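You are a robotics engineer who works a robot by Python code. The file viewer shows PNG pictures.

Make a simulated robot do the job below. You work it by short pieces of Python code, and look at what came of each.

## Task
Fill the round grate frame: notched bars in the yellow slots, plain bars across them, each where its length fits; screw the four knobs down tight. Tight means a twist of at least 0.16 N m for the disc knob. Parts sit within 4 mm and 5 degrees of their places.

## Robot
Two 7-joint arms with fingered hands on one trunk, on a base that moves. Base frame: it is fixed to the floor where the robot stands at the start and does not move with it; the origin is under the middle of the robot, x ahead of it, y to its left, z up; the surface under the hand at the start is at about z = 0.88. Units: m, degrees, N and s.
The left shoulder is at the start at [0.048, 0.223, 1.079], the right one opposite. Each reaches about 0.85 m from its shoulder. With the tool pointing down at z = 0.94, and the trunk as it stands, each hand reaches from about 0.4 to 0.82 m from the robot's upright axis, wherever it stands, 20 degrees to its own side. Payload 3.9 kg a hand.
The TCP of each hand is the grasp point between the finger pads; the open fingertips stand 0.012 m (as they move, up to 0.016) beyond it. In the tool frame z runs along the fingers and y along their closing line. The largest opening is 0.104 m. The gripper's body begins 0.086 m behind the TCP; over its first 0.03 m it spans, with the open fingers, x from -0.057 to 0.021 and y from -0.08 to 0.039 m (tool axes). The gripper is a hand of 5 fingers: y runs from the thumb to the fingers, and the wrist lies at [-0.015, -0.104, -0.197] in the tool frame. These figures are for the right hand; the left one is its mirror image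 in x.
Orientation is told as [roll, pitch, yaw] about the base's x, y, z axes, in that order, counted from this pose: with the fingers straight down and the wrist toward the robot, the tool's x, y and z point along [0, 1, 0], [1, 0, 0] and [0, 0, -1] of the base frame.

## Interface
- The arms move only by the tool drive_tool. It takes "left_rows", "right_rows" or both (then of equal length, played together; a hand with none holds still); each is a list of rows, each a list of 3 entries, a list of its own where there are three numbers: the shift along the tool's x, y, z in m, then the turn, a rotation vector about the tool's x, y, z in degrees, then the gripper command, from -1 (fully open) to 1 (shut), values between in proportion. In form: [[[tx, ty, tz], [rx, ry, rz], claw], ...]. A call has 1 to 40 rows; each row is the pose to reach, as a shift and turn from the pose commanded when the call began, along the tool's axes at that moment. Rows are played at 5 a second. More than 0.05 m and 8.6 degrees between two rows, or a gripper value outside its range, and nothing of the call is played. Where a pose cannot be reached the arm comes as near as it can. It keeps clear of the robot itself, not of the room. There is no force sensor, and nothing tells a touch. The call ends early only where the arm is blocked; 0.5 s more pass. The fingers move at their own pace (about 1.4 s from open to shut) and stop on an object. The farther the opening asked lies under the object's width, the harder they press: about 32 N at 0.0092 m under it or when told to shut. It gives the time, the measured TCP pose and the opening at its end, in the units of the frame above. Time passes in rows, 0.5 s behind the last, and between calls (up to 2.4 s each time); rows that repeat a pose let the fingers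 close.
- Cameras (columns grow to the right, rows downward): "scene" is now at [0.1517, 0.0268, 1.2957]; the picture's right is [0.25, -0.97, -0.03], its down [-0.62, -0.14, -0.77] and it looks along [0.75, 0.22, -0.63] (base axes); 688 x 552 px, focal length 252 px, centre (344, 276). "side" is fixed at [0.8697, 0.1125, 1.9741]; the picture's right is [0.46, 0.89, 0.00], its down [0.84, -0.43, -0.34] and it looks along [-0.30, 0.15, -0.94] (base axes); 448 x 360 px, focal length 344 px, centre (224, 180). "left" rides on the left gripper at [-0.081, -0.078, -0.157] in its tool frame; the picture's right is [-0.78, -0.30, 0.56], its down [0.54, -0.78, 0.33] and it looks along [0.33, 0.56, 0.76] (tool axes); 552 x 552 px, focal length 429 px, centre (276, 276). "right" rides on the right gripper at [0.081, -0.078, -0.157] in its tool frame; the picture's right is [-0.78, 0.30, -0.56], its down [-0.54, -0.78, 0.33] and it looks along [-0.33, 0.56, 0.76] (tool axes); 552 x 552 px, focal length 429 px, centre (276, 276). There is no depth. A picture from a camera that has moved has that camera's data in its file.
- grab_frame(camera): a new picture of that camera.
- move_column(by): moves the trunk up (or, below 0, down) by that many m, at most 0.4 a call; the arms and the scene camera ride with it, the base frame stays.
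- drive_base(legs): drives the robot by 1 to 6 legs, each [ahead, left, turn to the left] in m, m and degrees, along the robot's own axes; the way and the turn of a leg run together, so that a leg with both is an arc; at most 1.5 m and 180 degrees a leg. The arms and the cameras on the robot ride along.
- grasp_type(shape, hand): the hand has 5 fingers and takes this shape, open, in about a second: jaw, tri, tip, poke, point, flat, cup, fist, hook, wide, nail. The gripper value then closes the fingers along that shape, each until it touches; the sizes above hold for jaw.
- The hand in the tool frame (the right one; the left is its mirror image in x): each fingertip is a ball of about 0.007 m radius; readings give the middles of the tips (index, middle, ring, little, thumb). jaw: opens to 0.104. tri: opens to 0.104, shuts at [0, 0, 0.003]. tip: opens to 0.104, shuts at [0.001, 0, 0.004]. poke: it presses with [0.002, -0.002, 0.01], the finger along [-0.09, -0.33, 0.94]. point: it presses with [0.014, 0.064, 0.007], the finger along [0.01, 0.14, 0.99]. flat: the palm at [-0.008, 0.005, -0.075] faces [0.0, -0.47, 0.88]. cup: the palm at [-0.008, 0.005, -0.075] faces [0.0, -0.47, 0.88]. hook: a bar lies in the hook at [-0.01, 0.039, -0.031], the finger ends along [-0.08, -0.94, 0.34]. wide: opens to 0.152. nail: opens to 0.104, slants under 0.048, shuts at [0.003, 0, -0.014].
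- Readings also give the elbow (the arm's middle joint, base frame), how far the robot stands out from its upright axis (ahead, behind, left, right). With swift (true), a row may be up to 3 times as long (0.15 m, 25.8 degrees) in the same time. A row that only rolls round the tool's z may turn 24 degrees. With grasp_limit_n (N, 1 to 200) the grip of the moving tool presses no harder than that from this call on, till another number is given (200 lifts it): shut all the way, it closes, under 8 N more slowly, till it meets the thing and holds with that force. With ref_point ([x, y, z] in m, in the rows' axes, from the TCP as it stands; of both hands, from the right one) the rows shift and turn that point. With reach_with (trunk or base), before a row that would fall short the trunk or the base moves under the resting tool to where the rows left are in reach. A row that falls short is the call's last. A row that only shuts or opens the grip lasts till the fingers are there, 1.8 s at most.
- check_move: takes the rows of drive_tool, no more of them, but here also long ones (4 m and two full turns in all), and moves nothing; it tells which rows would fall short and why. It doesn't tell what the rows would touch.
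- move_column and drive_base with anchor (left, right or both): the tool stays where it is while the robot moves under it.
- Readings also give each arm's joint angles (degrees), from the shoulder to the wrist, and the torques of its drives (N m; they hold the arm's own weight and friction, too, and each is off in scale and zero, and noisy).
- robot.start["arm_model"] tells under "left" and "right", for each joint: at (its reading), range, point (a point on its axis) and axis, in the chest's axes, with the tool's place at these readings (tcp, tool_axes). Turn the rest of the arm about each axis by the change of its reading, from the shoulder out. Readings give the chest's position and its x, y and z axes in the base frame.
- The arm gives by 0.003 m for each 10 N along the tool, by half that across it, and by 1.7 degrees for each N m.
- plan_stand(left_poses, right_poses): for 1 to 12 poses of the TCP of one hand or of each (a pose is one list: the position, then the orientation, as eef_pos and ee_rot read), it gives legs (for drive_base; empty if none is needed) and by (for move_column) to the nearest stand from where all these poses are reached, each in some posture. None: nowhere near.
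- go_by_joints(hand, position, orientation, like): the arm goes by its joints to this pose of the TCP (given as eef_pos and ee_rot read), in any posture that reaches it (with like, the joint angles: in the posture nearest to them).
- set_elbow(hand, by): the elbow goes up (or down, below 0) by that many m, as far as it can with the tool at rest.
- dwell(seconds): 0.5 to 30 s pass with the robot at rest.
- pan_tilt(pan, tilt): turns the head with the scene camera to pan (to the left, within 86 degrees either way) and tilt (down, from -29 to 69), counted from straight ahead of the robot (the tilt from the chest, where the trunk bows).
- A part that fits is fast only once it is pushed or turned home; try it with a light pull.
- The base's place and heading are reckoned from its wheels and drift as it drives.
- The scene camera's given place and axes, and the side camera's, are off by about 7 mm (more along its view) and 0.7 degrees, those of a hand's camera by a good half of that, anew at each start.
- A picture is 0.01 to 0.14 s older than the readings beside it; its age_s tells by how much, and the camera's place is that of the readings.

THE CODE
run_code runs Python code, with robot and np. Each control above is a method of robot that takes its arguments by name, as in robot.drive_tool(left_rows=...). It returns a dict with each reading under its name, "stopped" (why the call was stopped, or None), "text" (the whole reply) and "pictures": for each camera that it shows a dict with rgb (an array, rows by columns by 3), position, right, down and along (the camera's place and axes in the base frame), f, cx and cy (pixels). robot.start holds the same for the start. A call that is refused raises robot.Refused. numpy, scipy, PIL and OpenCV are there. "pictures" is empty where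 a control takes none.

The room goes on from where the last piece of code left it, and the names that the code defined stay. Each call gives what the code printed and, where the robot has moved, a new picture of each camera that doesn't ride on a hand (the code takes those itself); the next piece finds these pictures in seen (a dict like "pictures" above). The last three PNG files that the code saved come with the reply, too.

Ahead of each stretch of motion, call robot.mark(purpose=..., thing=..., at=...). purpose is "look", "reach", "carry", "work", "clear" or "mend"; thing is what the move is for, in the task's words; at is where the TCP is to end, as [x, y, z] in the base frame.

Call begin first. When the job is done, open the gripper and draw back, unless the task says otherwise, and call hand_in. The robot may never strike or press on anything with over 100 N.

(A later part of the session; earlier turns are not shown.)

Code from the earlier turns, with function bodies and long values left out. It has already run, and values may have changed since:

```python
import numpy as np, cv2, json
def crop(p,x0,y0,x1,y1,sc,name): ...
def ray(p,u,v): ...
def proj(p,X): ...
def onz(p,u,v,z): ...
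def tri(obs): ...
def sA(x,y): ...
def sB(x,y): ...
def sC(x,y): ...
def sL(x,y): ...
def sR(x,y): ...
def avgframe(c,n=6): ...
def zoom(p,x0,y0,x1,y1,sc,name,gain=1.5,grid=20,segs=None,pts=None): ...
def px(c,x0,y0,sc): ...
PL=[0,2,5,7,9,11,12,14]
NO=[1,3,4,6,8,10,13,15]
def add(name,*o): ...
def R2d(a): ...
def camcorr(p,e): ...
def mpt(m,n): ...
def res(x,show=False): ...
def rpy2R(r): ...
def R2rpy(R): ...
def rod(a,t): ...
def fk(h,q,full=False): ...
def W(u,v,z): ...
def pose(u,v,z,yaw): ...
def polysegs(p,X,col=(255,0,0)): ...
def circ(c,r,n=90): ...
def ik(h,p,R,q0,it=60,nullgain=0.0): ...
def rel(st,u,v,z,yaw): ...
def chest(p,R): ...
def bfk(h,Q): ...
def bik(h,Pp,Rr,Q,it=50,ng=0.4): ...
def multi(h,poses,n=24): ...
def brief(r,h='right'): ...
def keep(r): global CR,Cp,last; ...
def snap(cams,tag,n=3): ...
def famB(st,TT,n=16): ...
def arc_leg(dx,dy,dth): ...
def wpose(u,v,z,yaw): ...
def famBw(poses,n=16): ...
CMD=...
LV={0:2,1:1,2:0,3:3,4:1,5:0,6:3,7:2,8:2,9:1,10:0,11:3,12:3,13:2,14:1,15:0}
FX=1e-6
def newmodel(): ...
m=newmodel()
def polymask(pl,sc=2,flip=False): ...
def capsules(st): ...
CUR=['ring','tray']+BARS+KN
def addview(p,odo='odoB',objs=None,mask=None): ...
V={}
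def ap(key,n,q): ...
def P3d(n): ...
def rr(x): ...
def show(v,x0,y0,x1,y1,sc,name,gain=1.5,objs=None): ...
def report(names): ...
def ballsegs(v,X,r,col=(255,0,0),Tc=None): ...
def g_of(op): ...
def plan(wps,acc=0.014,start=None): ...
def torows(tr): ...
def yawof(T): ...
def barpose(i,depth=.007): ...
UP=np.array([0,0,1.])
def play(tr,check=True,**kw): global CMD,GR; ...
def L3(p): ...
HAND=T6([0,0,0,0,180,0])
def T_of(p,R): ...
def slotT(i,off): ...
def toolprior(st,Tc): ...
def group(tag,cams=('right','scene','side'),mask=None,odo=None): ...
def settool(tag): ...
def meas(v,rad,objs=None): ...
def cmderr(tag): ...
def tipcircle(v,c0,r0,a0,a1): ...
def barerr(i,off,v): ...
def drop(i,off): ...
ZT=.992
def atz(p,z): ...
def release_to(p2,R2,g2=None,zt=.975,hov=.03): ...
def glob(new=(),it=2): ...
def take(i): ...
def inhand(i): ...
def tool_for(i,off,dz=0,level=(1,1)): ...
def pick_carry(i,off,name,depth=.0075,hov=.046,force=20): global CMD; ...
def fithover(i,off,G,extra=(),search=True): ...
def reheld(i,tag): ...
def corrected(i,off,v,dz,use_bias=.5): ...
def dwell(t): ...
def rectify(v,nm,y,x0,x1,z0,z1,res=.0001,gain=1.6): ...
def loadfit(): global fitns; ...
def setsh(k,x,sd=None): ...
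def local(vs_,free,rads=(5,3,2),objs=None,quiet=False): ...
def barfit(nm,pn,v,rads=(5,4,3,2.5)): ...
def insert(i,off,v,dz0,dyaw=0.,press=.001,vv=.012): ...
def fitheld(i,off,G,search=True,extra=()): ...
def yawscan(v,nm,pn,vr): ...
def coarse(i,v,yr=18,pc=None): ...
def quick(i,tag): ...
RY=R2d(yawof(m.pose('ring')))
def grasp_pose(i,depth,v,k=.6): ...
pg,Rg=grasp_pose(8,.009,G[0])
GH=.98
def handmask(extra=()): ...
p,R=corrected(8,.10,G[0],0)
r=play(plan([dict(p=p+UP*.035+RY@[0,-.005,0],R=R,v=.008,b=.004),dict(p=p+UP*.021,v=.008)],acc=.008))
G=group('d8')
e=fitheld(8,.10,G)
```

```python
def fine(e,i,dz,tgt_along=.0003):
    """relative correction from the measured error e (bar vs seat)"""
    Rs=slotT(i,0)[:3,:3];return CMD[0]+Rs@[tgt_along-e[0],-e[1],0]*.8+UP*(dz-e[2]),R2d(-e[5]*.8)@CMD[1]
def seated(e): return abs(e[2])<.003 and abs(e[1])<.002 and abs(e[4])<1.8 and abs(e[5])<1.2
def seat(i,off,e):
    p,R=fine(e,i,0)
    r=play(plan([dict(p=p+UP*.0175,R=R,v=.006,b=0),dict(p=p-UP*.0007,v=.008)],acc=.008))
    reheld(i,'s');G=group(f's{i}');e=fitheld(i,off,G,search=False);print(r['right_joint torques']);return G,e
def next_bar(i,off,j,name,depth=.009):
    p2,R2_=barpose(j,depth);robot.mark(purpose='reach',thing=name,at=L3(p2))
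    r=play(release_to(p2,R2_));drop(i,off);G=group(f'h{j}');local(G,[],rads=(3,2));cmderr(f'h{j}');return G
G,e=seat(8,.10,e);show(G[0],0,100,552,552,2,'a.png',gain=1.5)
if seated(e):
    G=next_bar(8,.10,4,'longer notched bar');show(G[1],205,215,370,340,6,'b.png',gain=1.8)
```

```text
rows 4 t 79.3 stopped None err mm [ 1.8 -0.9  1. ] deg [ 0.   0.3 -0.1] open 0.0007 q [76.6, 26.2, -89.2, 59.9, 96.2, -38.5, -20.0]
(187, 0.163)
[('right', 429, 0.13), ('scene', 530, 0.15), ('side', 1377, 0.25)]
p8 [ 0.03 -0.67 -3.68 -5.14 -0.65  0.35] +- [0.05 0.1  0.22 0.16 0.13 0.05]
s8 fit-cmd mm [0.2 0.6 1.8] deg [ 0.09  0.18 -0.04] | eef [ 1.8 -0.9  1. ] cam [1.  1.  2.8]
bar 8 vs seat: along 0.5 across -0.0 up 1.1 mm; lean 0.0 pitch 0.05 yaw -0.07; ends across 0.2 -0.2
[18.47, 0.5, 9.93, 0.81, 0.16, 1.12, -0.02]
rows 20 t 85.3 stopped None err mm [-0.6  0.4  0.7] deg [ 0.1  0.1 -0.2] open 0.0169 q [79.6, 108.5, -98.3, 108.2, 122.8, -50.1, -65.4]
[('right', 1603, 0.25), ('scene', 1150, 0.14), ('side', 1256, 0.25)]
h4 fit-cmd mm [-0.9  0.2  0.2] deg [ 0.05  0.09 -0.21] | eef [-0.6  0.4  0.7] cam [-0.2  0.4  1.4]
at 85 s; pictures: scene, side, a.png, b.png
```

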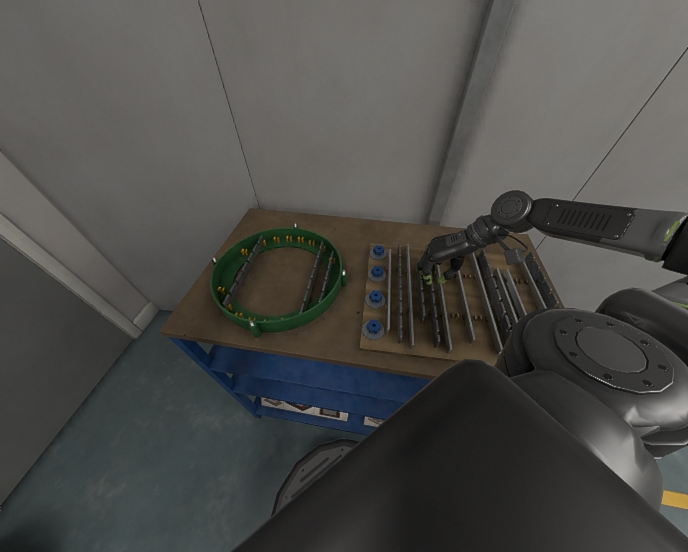

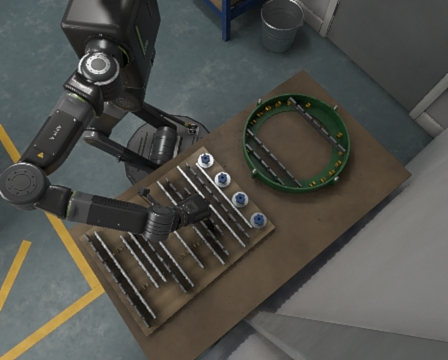

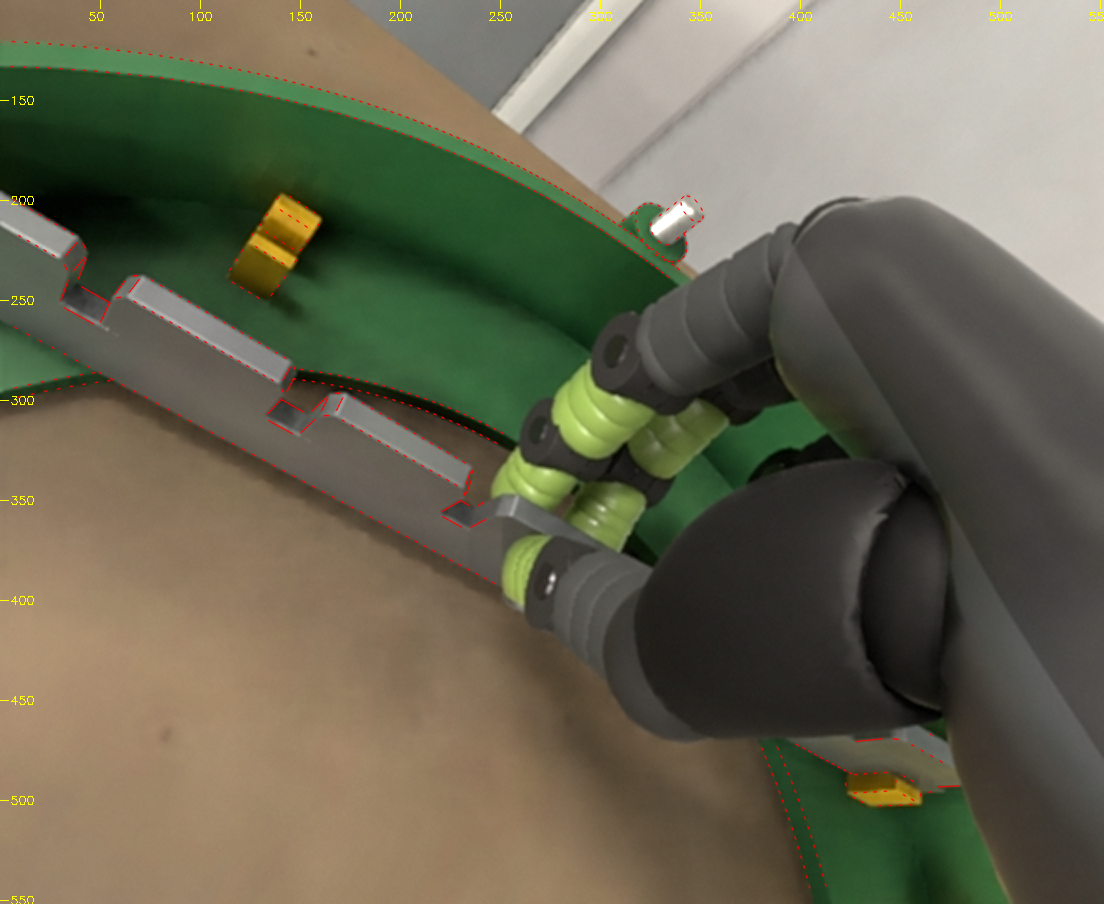

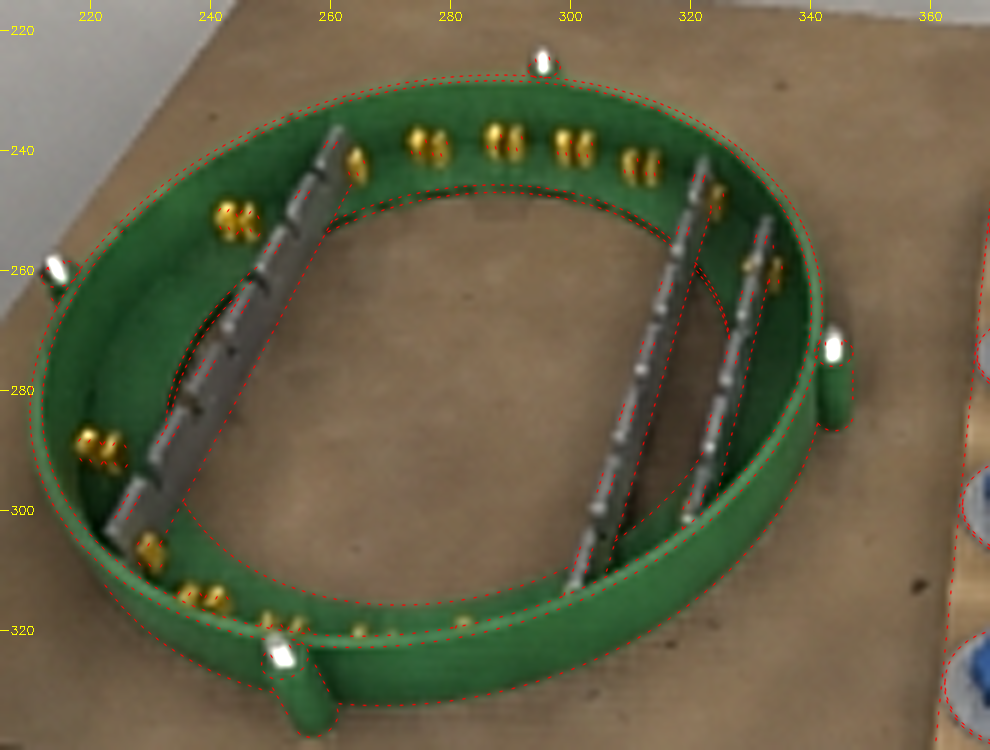

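```python
RT=R2d(yawof(m.pose('tray')))
def take(i):
    Tb=np.linalg.inv(T_of(*CMD)@HAND)@m.pose(f'b{i}');e=toe(Tb);d=-e[2]-.0035
    m.addobj(f'p{i}',None,'hand',[e[0],-.0005,-.0040,-4.8,-.5,.3],[.0007,.0008,.0008,3,1.5,3])
    m.addobj(f'h{i}',m.obj[f'b{i}'][0],f'p{i}',[0,0,-d,0,0,0],FX);CUR.remove(f'b{i}');CUR.append(f'h{i}')
def pick_carry(i,off,name,G,depth=.009,hov=.046,dv=0.,inward=.003):
    pg,Rg=grasp_pose(i,depth,G[0]);pg=pg+RT@[0,dv,0]
    tr=plan([dict(p=pg,R=Rg,v=.012)]);tr.append((pg,Rg,GH))
    robot.mark(purpose='reach',thing=name,at=L3(pg));r=play(tr);print('tips',[r['right_fingertips'][j] for j in(0,1,4)])
    take(i);p,R=tool_for(i,off-np.sign(off)*inward,hov)
    tr=plan([dict(p=pg+UP*.018,v=.012,b=0),dict(p=atz(pg,ZT),v=.03),dict(p=atz(p,ZT),R=R),dict(p=p,v=.018)],acc=.012)
    robot.mark(purpose='carry',thing=name,at=L3(p-UP*hov));r=play(tr);f=r['right_fingertips'];print('tips',[f[j] for j in(0,1,4)])
    return group(f'c{i}')
G=pick_carry(4,-.06,'longer notched bar',G,depth=.008,dv=-.0012);e=fitheld(4,-.06,G,extra=['r13','r6'])
show(G[0],0,100,552,552,2,'a.png',gain=1.5)
```

```text
rows 4 t 87.9 stopped None err mm [-0.1  2.   3.8] deg [ 0.9 -0.2 -0.2] open 0.0008 q [79.1, 106.7, -102.9, 106.0, 125.4, -45.7, -70.4]
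tips [[0.0089, 0.0062, 0.0045], [-0.0089, 0.0069, 0.0017], [0.0, -0.0074, 0.0015]]
rows 16 t 92.2 stopped None err mm [-0.3  0.4 -0.5] deg [ 0.2 -0.1 -0.2] open 0.0006 q [79.7, 55.4, -90.9, 93.6, 91.9, -39.4, -12.3]
tips [[0.0089, 0.0062, 0.0045], [-0.008, 0.0063, 0.0028], [0.001, -0.0072, 0.0017]]
(223, 0.448)
[('right', 950, 0.27), ('scene', 866, 0.17), ('side', 1226, 0.26)]
p4 [-1.11 -1.28 -6.97 -2.91  1.42 -0.03] +- [0.05 0.08 0.17 0.16 0.08 0.04]
r13 [  1.36 -99.87   5.09  -0.32  -1.    -0.06] +- [0.38 0.16 0.64 0.18 0.44 0.1 ]
r6 [  -0.21 -139.95    6.04    0.17    0.14    0.38] +- [1.99 0.65 1.67 1.11 0.59 0.39]
c4 fit-cmd mm [ 0.2  0.3 -0.5] deg [ 0.24 -0.07 -0.13] | eef [-0.3  0.4 -0.5] cam [0.5 0.7 0.9]
bar 4 vs seat: along -1.1 across 3.6 up 42.5 mm; lean 2.1 pitch 1.83 yaw -0.28; ends across 4.4 2.8
at 92 s; pictures: scene, side, a.png
```

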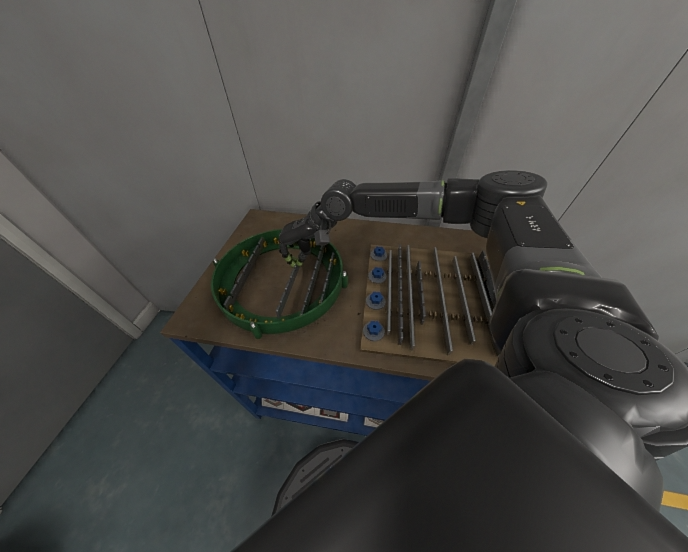

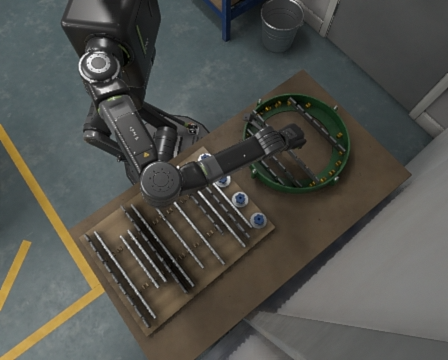

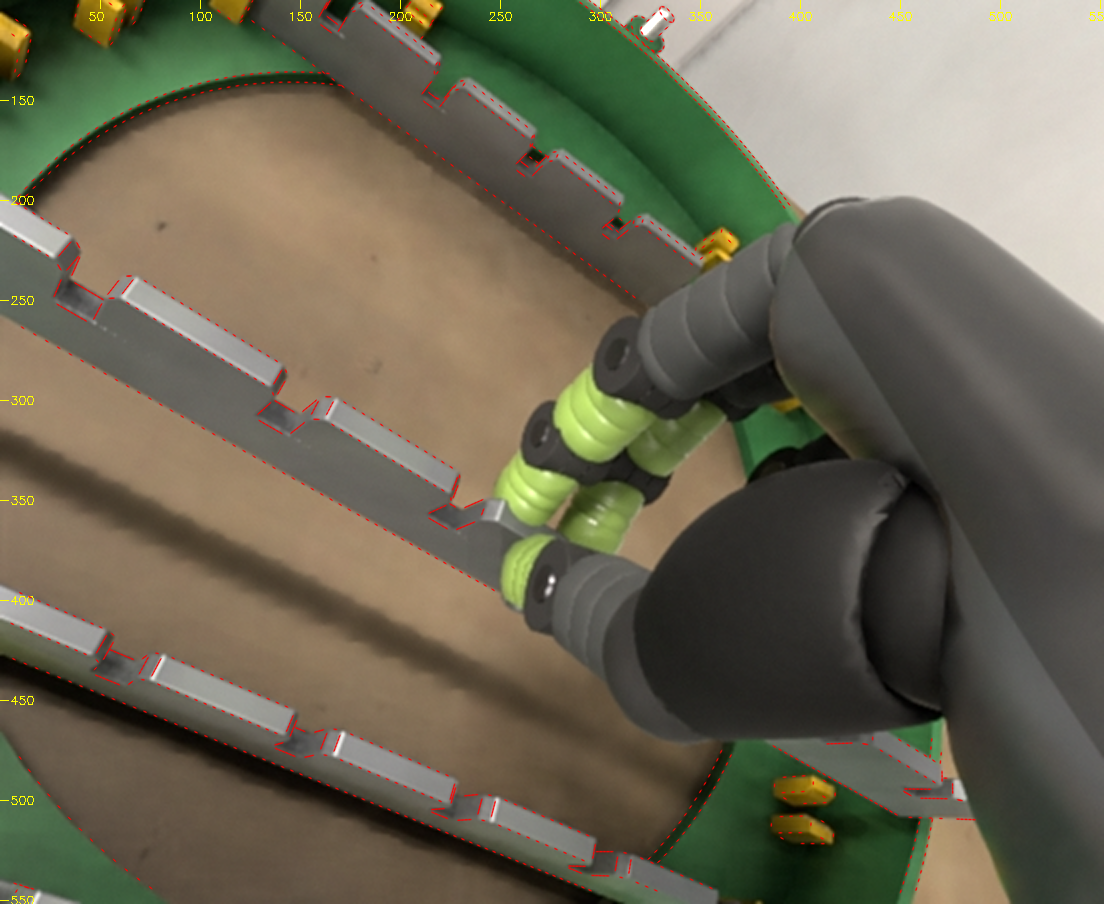

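```python
def lower(i,off,G,dz=.021,inward=.002):
    p,R=corrected(i,off,G[0],0);Rs=slotT(i,off)[:3,:3];sg=-np.sign(off)
    z0=CMD[0][2]-p[2]
    r=play(plan([dict(p=p+UP*min(z0,.043)+Rs@[0,sg*inward,0],R=R,v=.008,b=.002),dict(p=p+UP*.034+Rs@[0,sg*inward,0],v=.009,b=.004),dict(p=p+UP*dz,v=.009)],acc=.008))
    reheld(i,'b');G=group(f'd{i}');e=fitheld(i,off,G);print('tips',[r['right_fingertips'][j] for j in(0,1,4)]);return G,e
G,e=lower(4,-.06,G)
```

```text
rows 5 t 93.7 stopped None err mm [-0.3 -0.1 -0.6] deg [-0.   0.3  0. ] open 0.0006 q [80.9, 54.5, -94.6, 93.3, 89.9, -38.5, -11.5]
(223, 0.351)
[('right', 982, 0.36), ('scene', 866, 0.18), ('side', 1233, 0.25)]
p4 [-1.12 -1.3  -6.95 -2.86  1.35 -0.02] +- [0.05 0.08 0.18 0.16 0.08 0.04]
d4 fit-cmd mm [ 0.4 -0.5  0. ] deg [0.22 0.11 0.13] | eef [-0.3 -0.1 -0.6] cam [-0.2 -0.2  0.4]
bar 4 vs seat: along 0.2 across -0.7 up 21.0 mm; lean 0.2 pitch 0.05 yaw 0.19; ends across -1.2 -0.1
tips [[0.0089, 0.0062, 0.0045], [-0.008, 0.0063, 0.0028], [0.001, -0.0072, 0.0017]]
at 94 s; pictures: scene, side
```

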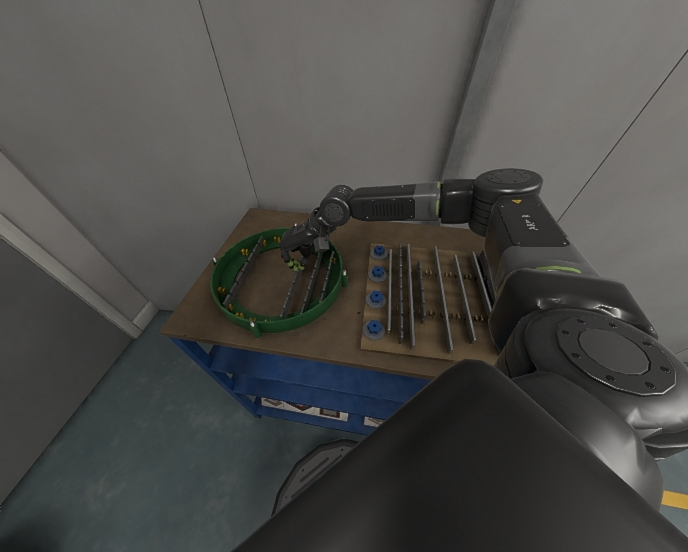

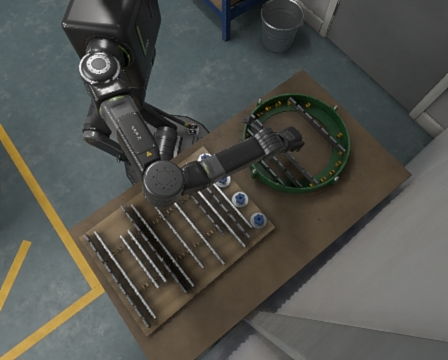

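```python
G,e=seat(4,-.06,e);show(G[0],0,100,552,552,2,'a.png',gain=1.5)
if seated(e):
    GO=g_of(.013);G=next_bar(4,-.06,3,'short notched bar',depth=.008);local(G[:1],['b3'],rads=(4,3,2));report(['b3']);show(G[0],0,100,400,500,2,'b.png',gain=1.5);print(last['right_fingertips'])
```

```text
rows 4 t 94.8 stopped None err mm [-0.6 -1.   2.2] deg [ 0.  -0.1  0.2] open 0.0005 q [78.6, 53.6, -94.9, 92.0, 88.4, -36.3, -11.7]
(213, 0.301)
[('right', 940, 0.38), ('scene', 836, 0.18), ('side', 1232, 0.25)]
p4 [-1.25 -1.5  -6.86 -3.64  1.05 -0.13] +- [0.05 0.09 0.19 0.18 0.09 0.04]
s4 fit-cmd mm [0.6 0.3 0.1] deg [ 0.37 -0.04  0.26] | eef [-0.6 -1.   2.2] cam [0.8 1.2 3.1]
bar 4 vs seat: along 0.7 across 0.2 up -0.5 mm; lean -0.5 pitch -0.42 yaw 0.04; ends across 0.1 0.3
[14.35, 1.9, 10.71, 0.94, 0.06, 1.13, 0.04]
rows 15 t 99.6 stopped None err mm [-0.5  1.1  0.6] deg [ 0.3  0.2 -0.1] open 0.0128 q [80.4, 105.3, -98.3, 109.7, 119.8, -48.2, -59.9]
[('right', 1440, 0.35), ('scene', 1128, 0.15), ('side', 1214, 0.26)]
h3 fit-cmd mm [-0.7  1.2  0.6] deg [ 0.12  0.11 -0.21] | eef [-0.5  1.1  0.6] cam [0.1 1.5 0.5]
[('right', 1448, 0.34)]
b3 [  0.48 123.83   0.    -0.68   0.     0.03] +- [0.1  0.11 0.   0.22 0.   0.06]
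[[0.0094, 0.0136, 0.0045], [-0.0079, 0.0128, 0.0045], [-0.0258, -0.0064, -0.0565], [-0.036, -0.0083, -0.0627], [-0.0005, -0.015, 0.0029]]
at 100 s; pictures: scene, side, a.png, b.png
```

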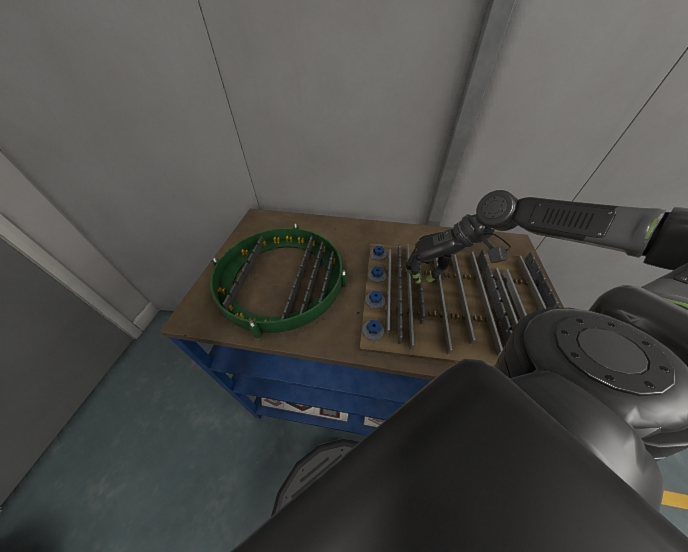

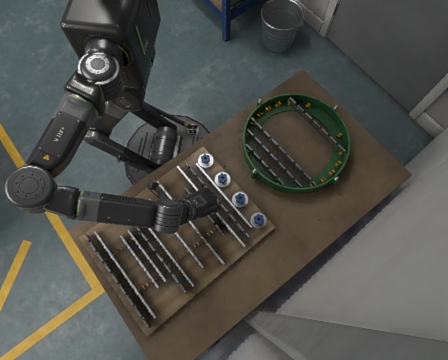

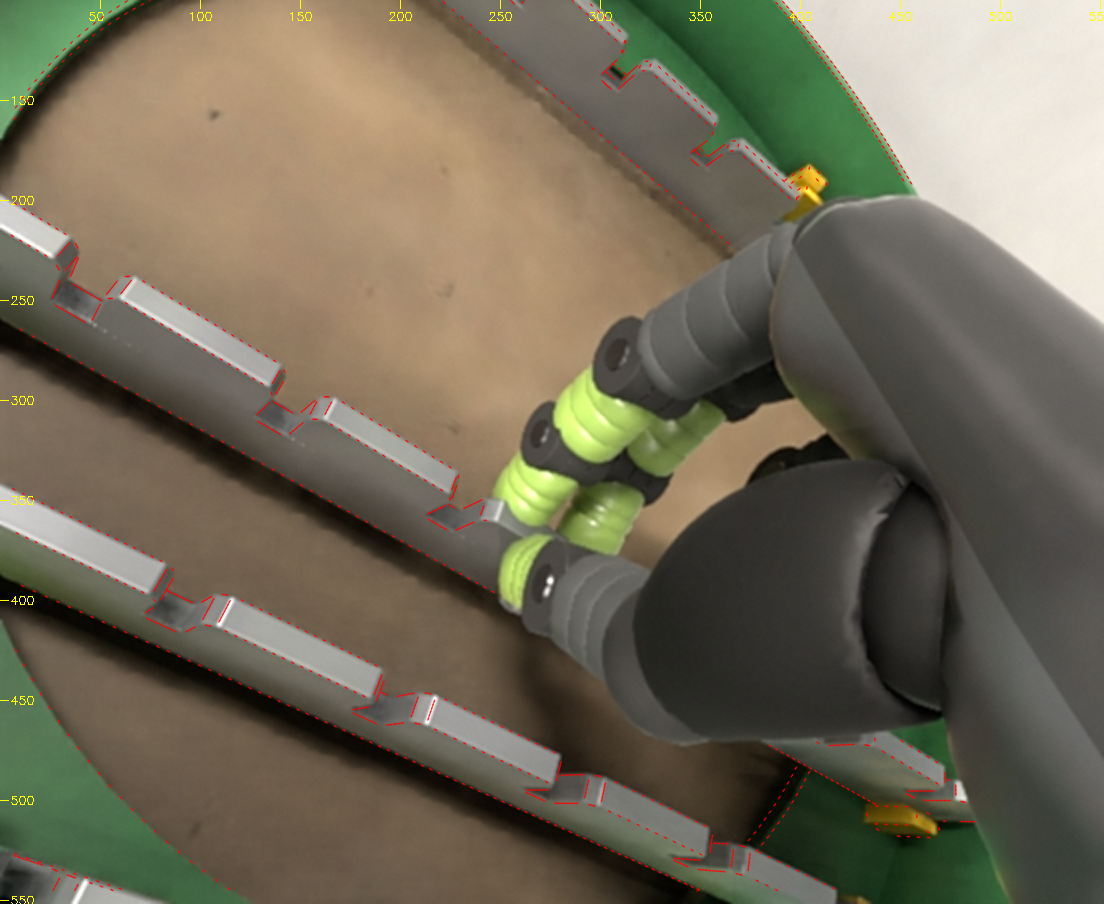

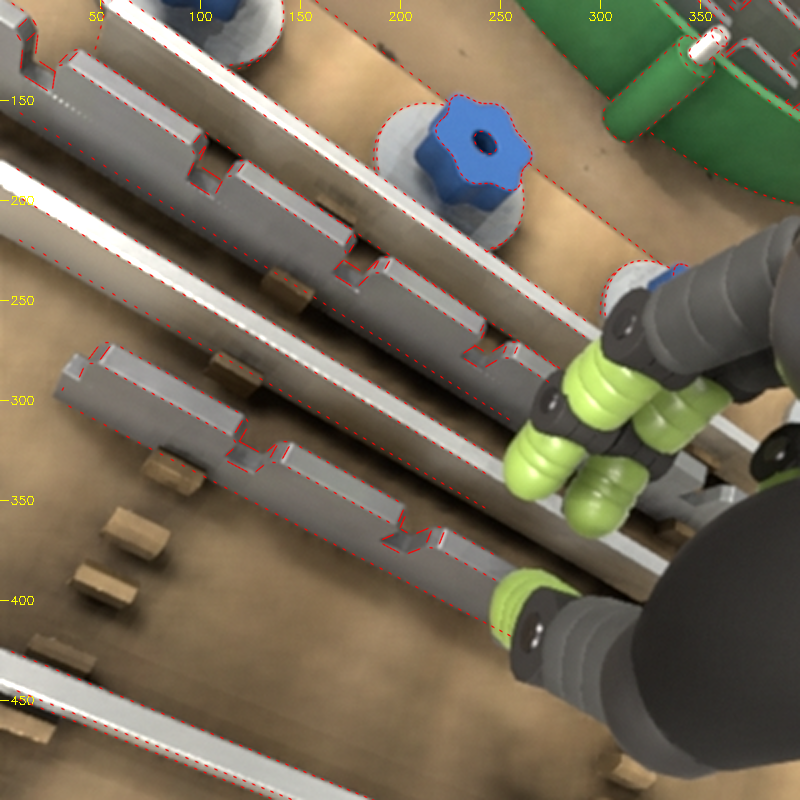

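```python
def ringcheck(tags,names,rads=(3,2.5,2)):
    vs_=[V[t,'right'] for t in tags]
    for n in names:m.val[n][:]=m.mu[n];m.sd[n][:]=[.002,.002,.003,3,1.5,1]
    held=set(m.obj[o][1] for v in vs_ for o in v['objs'] if o[0]=='h')
    for v in vs_:m.val[v['tid']][:]=0
    local(vs_,list(names)+list(held),rads=rads,objs=None)
    for n in names:
        d=m.val[n]-m.mu[n];print(n,np.round(d*[1e3,1e3,1e3,1,1,1],2),'+-',np.round(m.err[n]*[1e3,1e3,1e3,1,1,1],2))
    for t in tags:cmderr(t)
m.mu['r6'][2]=m.sh('hl')
ringcheck(['c4','d4','s4','h3','h4','u13','t13','r13'],['r6','r13','r8','r4'])
show(V['h3','right'],260,0,552,200,4,'a.png',gain=1.6)
```

```text
[('right', 957, 0.22), ('right', 985, 0.24), ('right', 963, 0.22), ('right', 1440, 0.25), ('right', 1633, 0.23), ('right', 681, 0.2), ('right', 756, 0.22), ('right', 826, 0.21)]
r6 [-0.03 -0.21  1.6  -0.94 -0.08  0.04] +- [0.1  0.06 0.07 0.1  0.06 0.03]
r13 [ 0.16  0.25  1.32 -0.4  -0.21 -0.04] +- [0.08 0.06 0.08 0.1  0.07 0.03]
r8 [ 0.25  1.2   1.56  1.54 -0.03  0.11] +- [0.05 0.17 0.09 0.3  0.07 0.11]
r4 [ 0.09  1.22  1.37  1.73 -0.08  0.05] +- [0.28 1.11 0.53 0.98 0.18 0.37]
c4 fit-cmd mm [-0.2  0.7 -0.4] deg [ 0.16 -0.14 -0.27] | eef [-0.3  0.4 -0.5] cam [0.5 0.7 0.9]
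d4 fit-cmd mm [ 0.1 -0.2  0.9] deg [-0.02  0.24 -0.04] | eef [-0.3 -0.1 -0.6] cam [-0.2 -0.2  0.4]
s4 fit-cmd mm [0.2 0.3 1.8] deg [0.   0.06 0.07] | eef [-0.6 -1.   2.2] cam [0.8 1.2 3.1]
h3 fit-cmd mm [-0.7  1.2  0.6] deg [ 0.2   0.1  -0.19] | eef [-0.5  1.1  0.6] cam [0.1 1.5 0.5]
h4 fit-cmd mm [-0.9  0.2  0.2] deg [ 0.1   0.09 -0.21] | eef [-0.6  0.4  0.7] cam [-0.2  0.4  1.4]
u13 fit-cmd mm [0.1 0.8 1.1] deg [-0.1   0.04 -0.02] | eef [0.9 0.9 0.8] cam [-0.6  1.3  2.2]
t13 fit-cmd mm [ 0.4  0.3 -0. ] deg [-0.21  0.05  0.29] | eef [-0.4  0.5 -0.2] cam [1.4 0.4 0.6]
r13 fit-cmd mm [-0.3 -0.2 -0.4] deg [-0.22  0.04 -0.04] | eef [-0.7  0.5 -0.9] cam [-0.5 -1.2  0.3]
at 100 s; pictures: a.png
```

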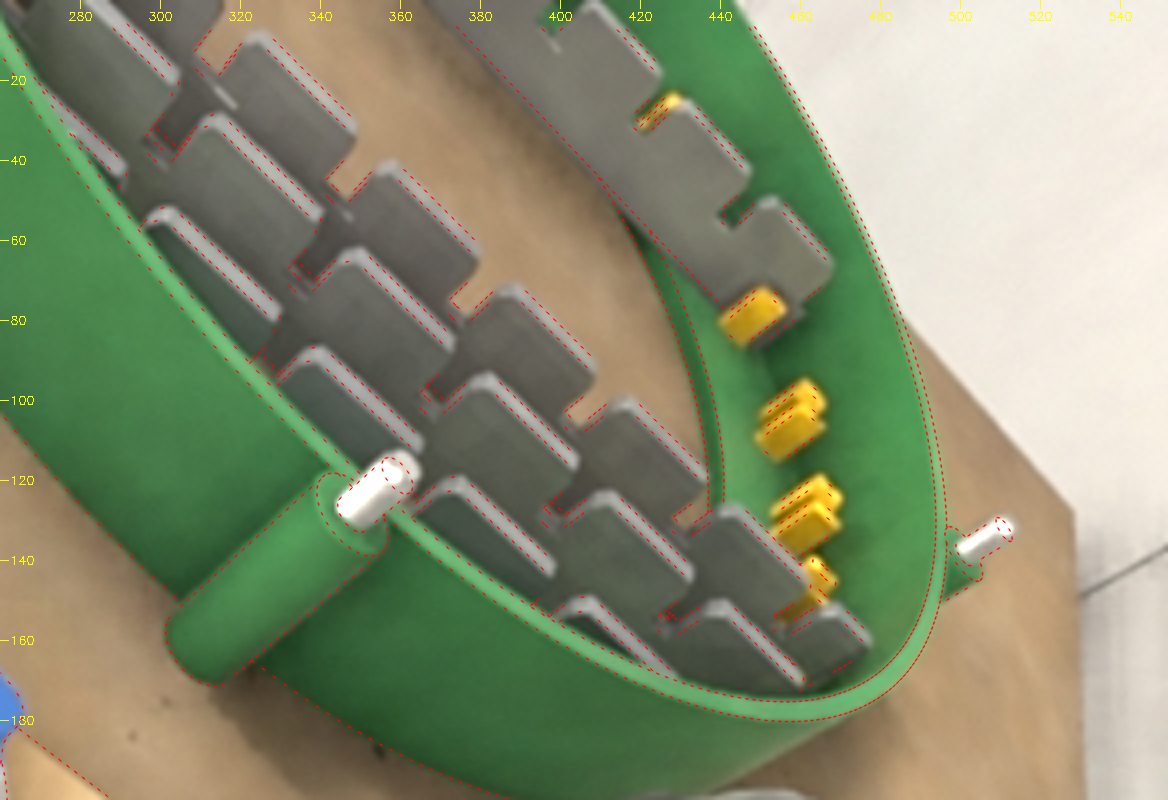

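```python
SEATZ=.0014
def slotT(i,off):
    if i in NO: return m.pose('ring')@T6([0,off,m.sh('hl')+SEATZ,0,0,0])
    return m.pose('ring')@T6([off,0,m.sh('hl')+SEATZ+m.sh('hN')-m.sh('nd'),0,0,-90])
G=[V['h3',c] for c in('right','scene','side')]
G=pick_carry(3,.14,'short notched bar',G,depth=.008,hov=.044);e=fitheld(3,.14,G)
show(G[0],0,100,552,552,2,'a.png',gain=1.5)
```

```text
rows 4 t 102.1 stopped None err mm [-0.7  2.1 -1.3] deg [ 0.3  0.2 -0.2] open 0.0001 q [78.9, 103.3, -102.7, 107.8, 121.5, -43.1, -64.0]
tips [[0.0104, 0.0056, 0.004], [-0.0091, 0.0064, 0.0031], [-0.0002, -0.007, 0.0023]]
rows 20 t 107.3 stopped None err mm [-1.3  0.2 -0.2] deg [ 0.1  0.3 -0.1] open 0.0001 q [81.1, 19.8, -88.0, 52.3, 98.0, -43.7, -20.6]
tips [[0.0092, 0.0059, 0.0041], [-0.0091, 0.0064, 0.0031], [-0.0002, -0.007, 0.0023]]
(134, 0.182)
[('right', 519, 0.28), ('scene', 609, 0.17), ('side', 1350, 0.26)]
p3 [ 0.87 -0.63 -4.26 -4.76  0.09  0.39] +- [0.06 0.18 0.4  0.14 0.49 0.22]
c3 fit-cmd mm [-1.4 -0.2  0.2] deg [ 0.13  0.23 -0.03] | eef [-1.3  0.2 -0.2] cam [-0.1 -0.8  0.8]
bar 3 vs seat: along -0.6 across -2.9 up 44.0 mm; lean 0.2 pitch 0.78 yaw 0.11; ends across -3.1 -2.8
at 107 s; pictures: scene, side, a.png
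```

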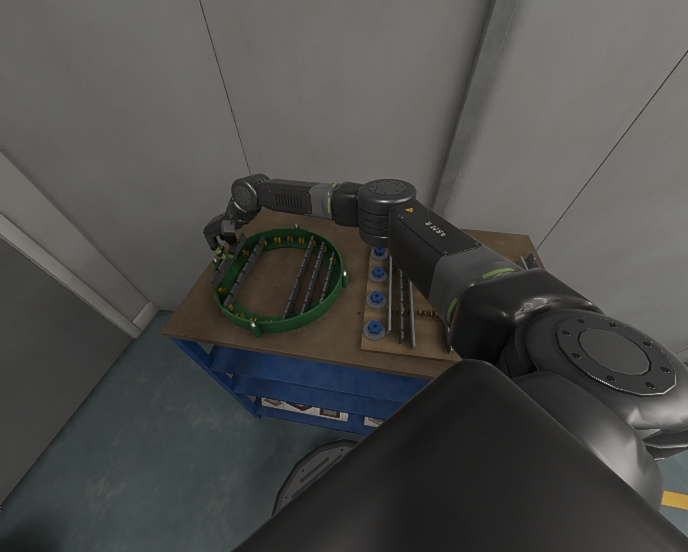

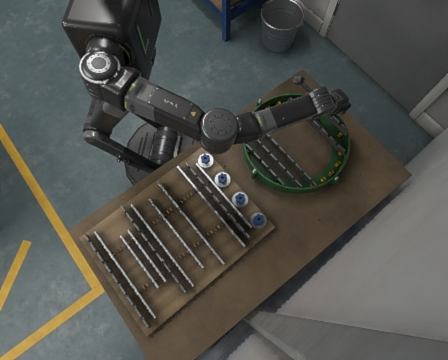

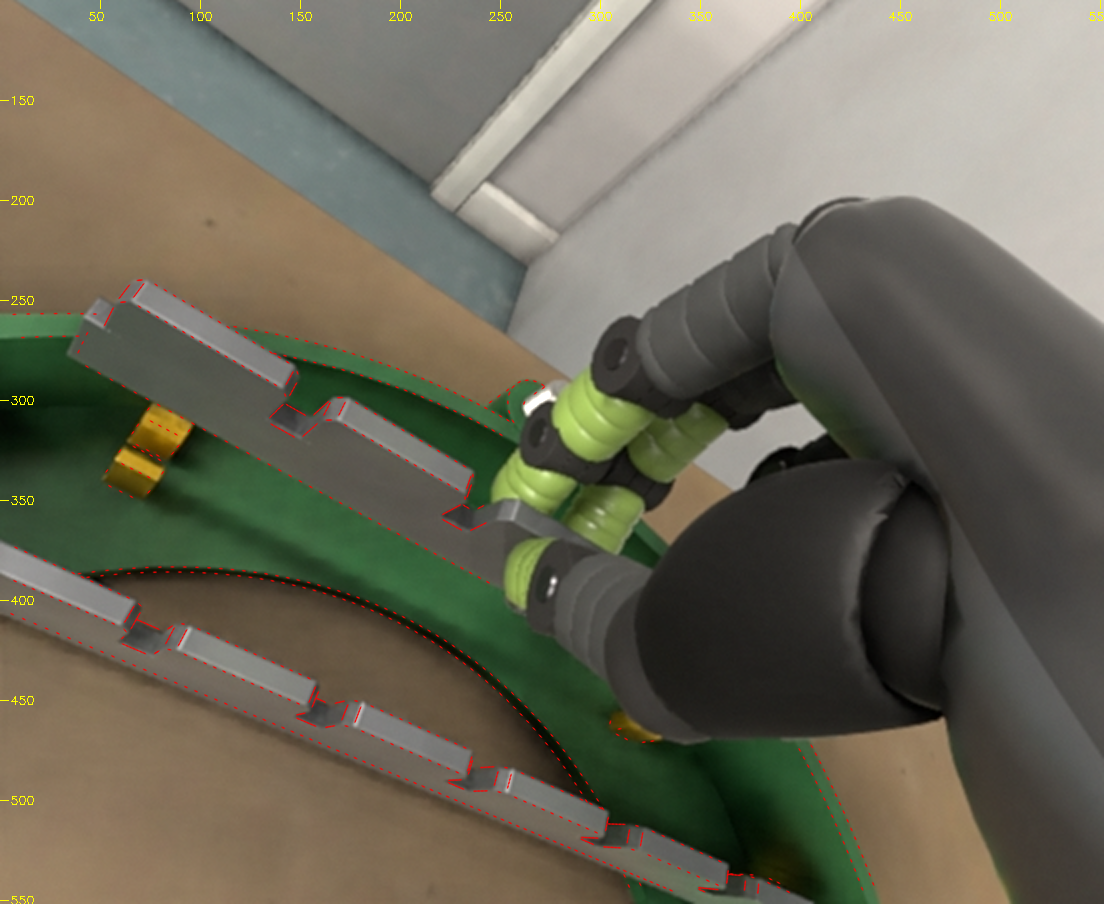

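```python
def aligned(i,e):
    L=m.sh(('LP' if i in PL else 'LN')+str(LV[i]));return abs(e[1])+L*abs(np.radians(e[5]))<.0035 and abs(e[0])<.002 and abs(e[4])<1.5
def place(i,off,G):
    G,e=lower(i,off,G)
    if not aligned(i,e):show(G[0],0,100,552,552,2,'a.png',gain=1.5);raise RuntimeError('not aligned')
    G,e=seat(i,off,e);show(G[0],0,100,552,552,2,'a.png',gain=1.5)
    if not seated(e):raise RuntimeError('not seated')
    return G
G=place(3,.14,G);G=next_bar(3,.14,1,'longer notched bar',depth=.008);print(last['right_fingertips'])
```

```text
rows 4 t 108.4 stopped None err mm [ 0.9 -0.5  1. ] deg [0.1 0.2 0.2] open 0.0001 q [78.9, 18.4, -87.7, 50.0, 97.2, -42.0, -22.4]
(135, 0.263)
[('right', 533, 0.28), ('scene', 529, 0.16), ('side', 1351, 0.26)]
p3 [ 0.77 -0.59 -4.39 -4.67  0.83  0.67] +- [0.06 0.18 0.41 0.14 0.49 0.22]
d3 fit-cmd mm [-0.3 -0.2  0.5] deg [0.11 0.21 0.12] | eef [ 0.9 -0.5  1. ] cam [ 0.7 -0.1  0.7]
bar 3 vs seat: along -0.0 across -0.1 up 21.3 mm; lean 0.1 pitch 0.80 yaw 0.48; ends across -0.9 0.7
tips [[0.0092, 0.0059, 0.0041], [-0.0091, 0.0064, 0.0031], [-0.0002, -0.007, 0.0023]]
rows 4 t 109.5 stopped None err mm [ 0.9 -0.   1. ] deg [-0.2  0.1 -0.1] open 0.0001 q [76.6, 17.2, -87.1, 47.5, 97.0, -40.7, -24.0]
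(118, 0.231)
[('right', 444, 0.23), ('scene', 471, 0.14), ('side', 1349, 0.26)]
p3 [ 1.31 -0.74 -4.31 -4.7   0.26  0.94] +- [0.05 0.19 0.42 0.21 0.53 0.24]
s3 fit-cmd mm [0.5 0.3 1.2] deg [-0.04  0.21 -0.01] | eef [ 0.9 -0.   1. ] cam [ 2.7 -0.3  2.7]
bar 3 vs seat: along 1.8 across 0.1 up 0.1 mm; lean -0.0 pitch 0.24 yaw 0.18; ends across -0.2 0.4
[19.42, -0.04, 9.39, 0.39, 0.08, 0.99, 0.03]
rows 19 t 115.4 stopped None err mm [ 1.1 -0.9 -0.3] deg [-0.1  0.1 -0.2] open 0.0135 q [76.2, 98.3, -93.4, 111.6, 113.5, -44.6, -48.6]
[('right', 1384, 0.36), ('scene', 1103, 0.12), ('side', 1186, 0.26)]
h1 fit-cmd mm [-0.3 -0.2  0.3] deg [-0.18  0.04 -0.15] | eef [ 1.1 -0.9 -0.3] cam [-0.7  0.4  0.6]
[[0.0093, 0.0137, 0.0039], [-0.0085, 0.0137, 0.004], [-0.0254, -0.007, -0.0551], [-0.0361, -0.009, -0.063], [-0.0001, -0.0142, 0.0038]]
at 115 s; pictures: scene, side, a.png
```

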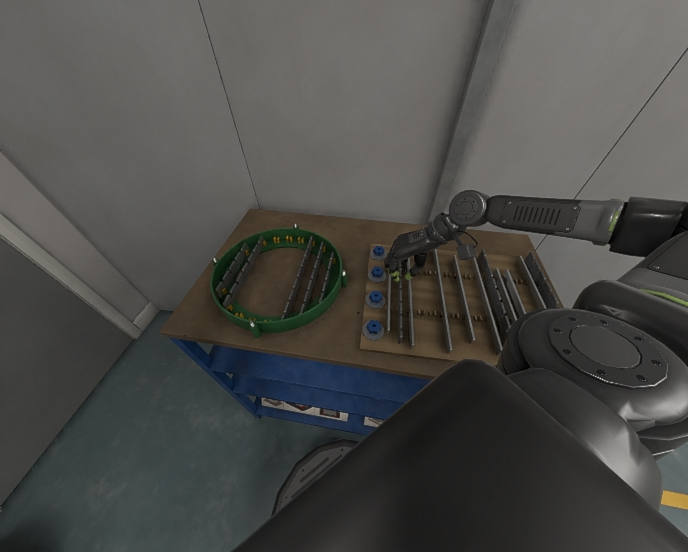

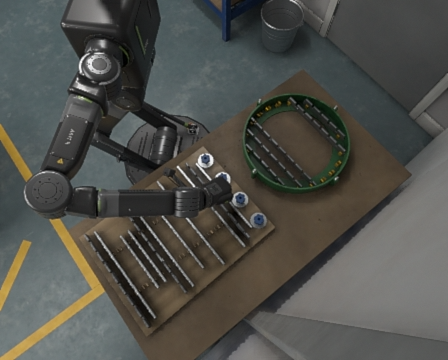

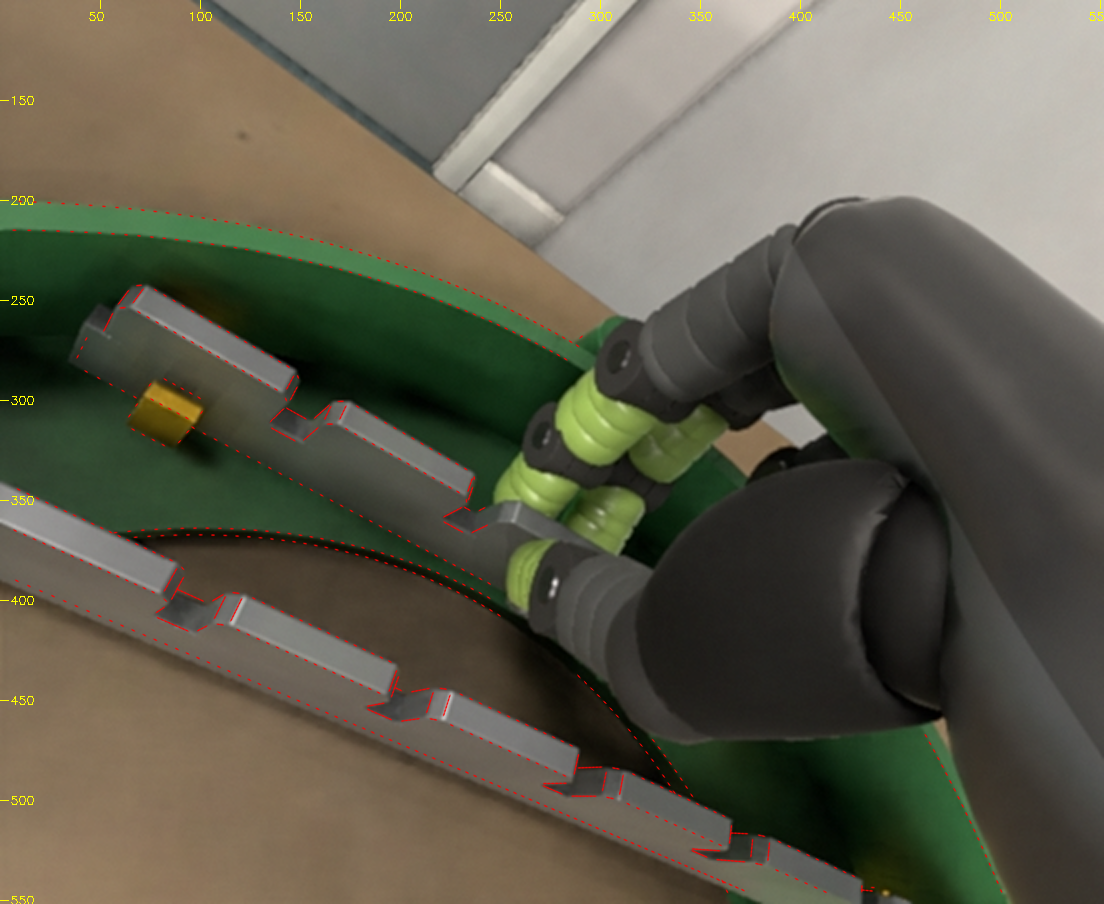

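```python
GH=.968
G=pick_carry(1,.06,'longer notched bar',G,depth=.008,hov=.045,dv=-.0005);e=fitheld(1,.06,G,extra=['r3'])
show(G[0],0,100,552,552,2,'a.png',gain=1.5)
```

```text
rows 4 t 117.3 stopped None err mm [-1.2 -0.1  0.5] deg [-0.2  0.2 -0.1] open 0.0001 q [73.6, 96.3, -96.4, 109.9, 114.2, -39.6, -51.5]
tips [[0.0098, 0.006, 0.0037], [-0.0092, 0.0067, 0.0046], [-0.0002, -0.0087, 0.0027]]
rows 17 t 121.8 stopped None err mm [ 0.4  0.2 -0.2] deg [-0.2 -0.   0.3] open 0.0001 q [81.2, 35.7, -90.0, 73.6, 93.6, -41.9, -13.2]
tips [[0.0093, 0.0049, 0.0042], [-0.0092, 0.0067, 0.0046], [0.0004, -0.0081, 0.002]]
(187, 0.241)
[('right', 637, 0.13), ('scene', 756, 0.16), ('side', 1191, 0.26)]
p1 [ 0.94 -1.51 -4.93 -6.36  0.19  2.09] +- [0.05 0.12 0.29 0.2  0.23 0.09]
r3 [  0.81 140.8    7.46   1.17   0.18   0.16] +- [0.22 0.49 0.52 0.61 0.43 0.38]
c1 fit-cmd mm [-0.3 -0.   0.4] deg [-0.17 -0.05  0.3 ] | eef [ 0.4  0.2 -0.2] cam [ 0.6 -0.2  1.4]
bar 1 vs seat: along 0.6 across -4.6 up 44.4 mm; lean -1.7 pitch 0.53 yaw 2.14; ends across -10.6 1.4
at 122 s; pictures: scene, side, a.png
```

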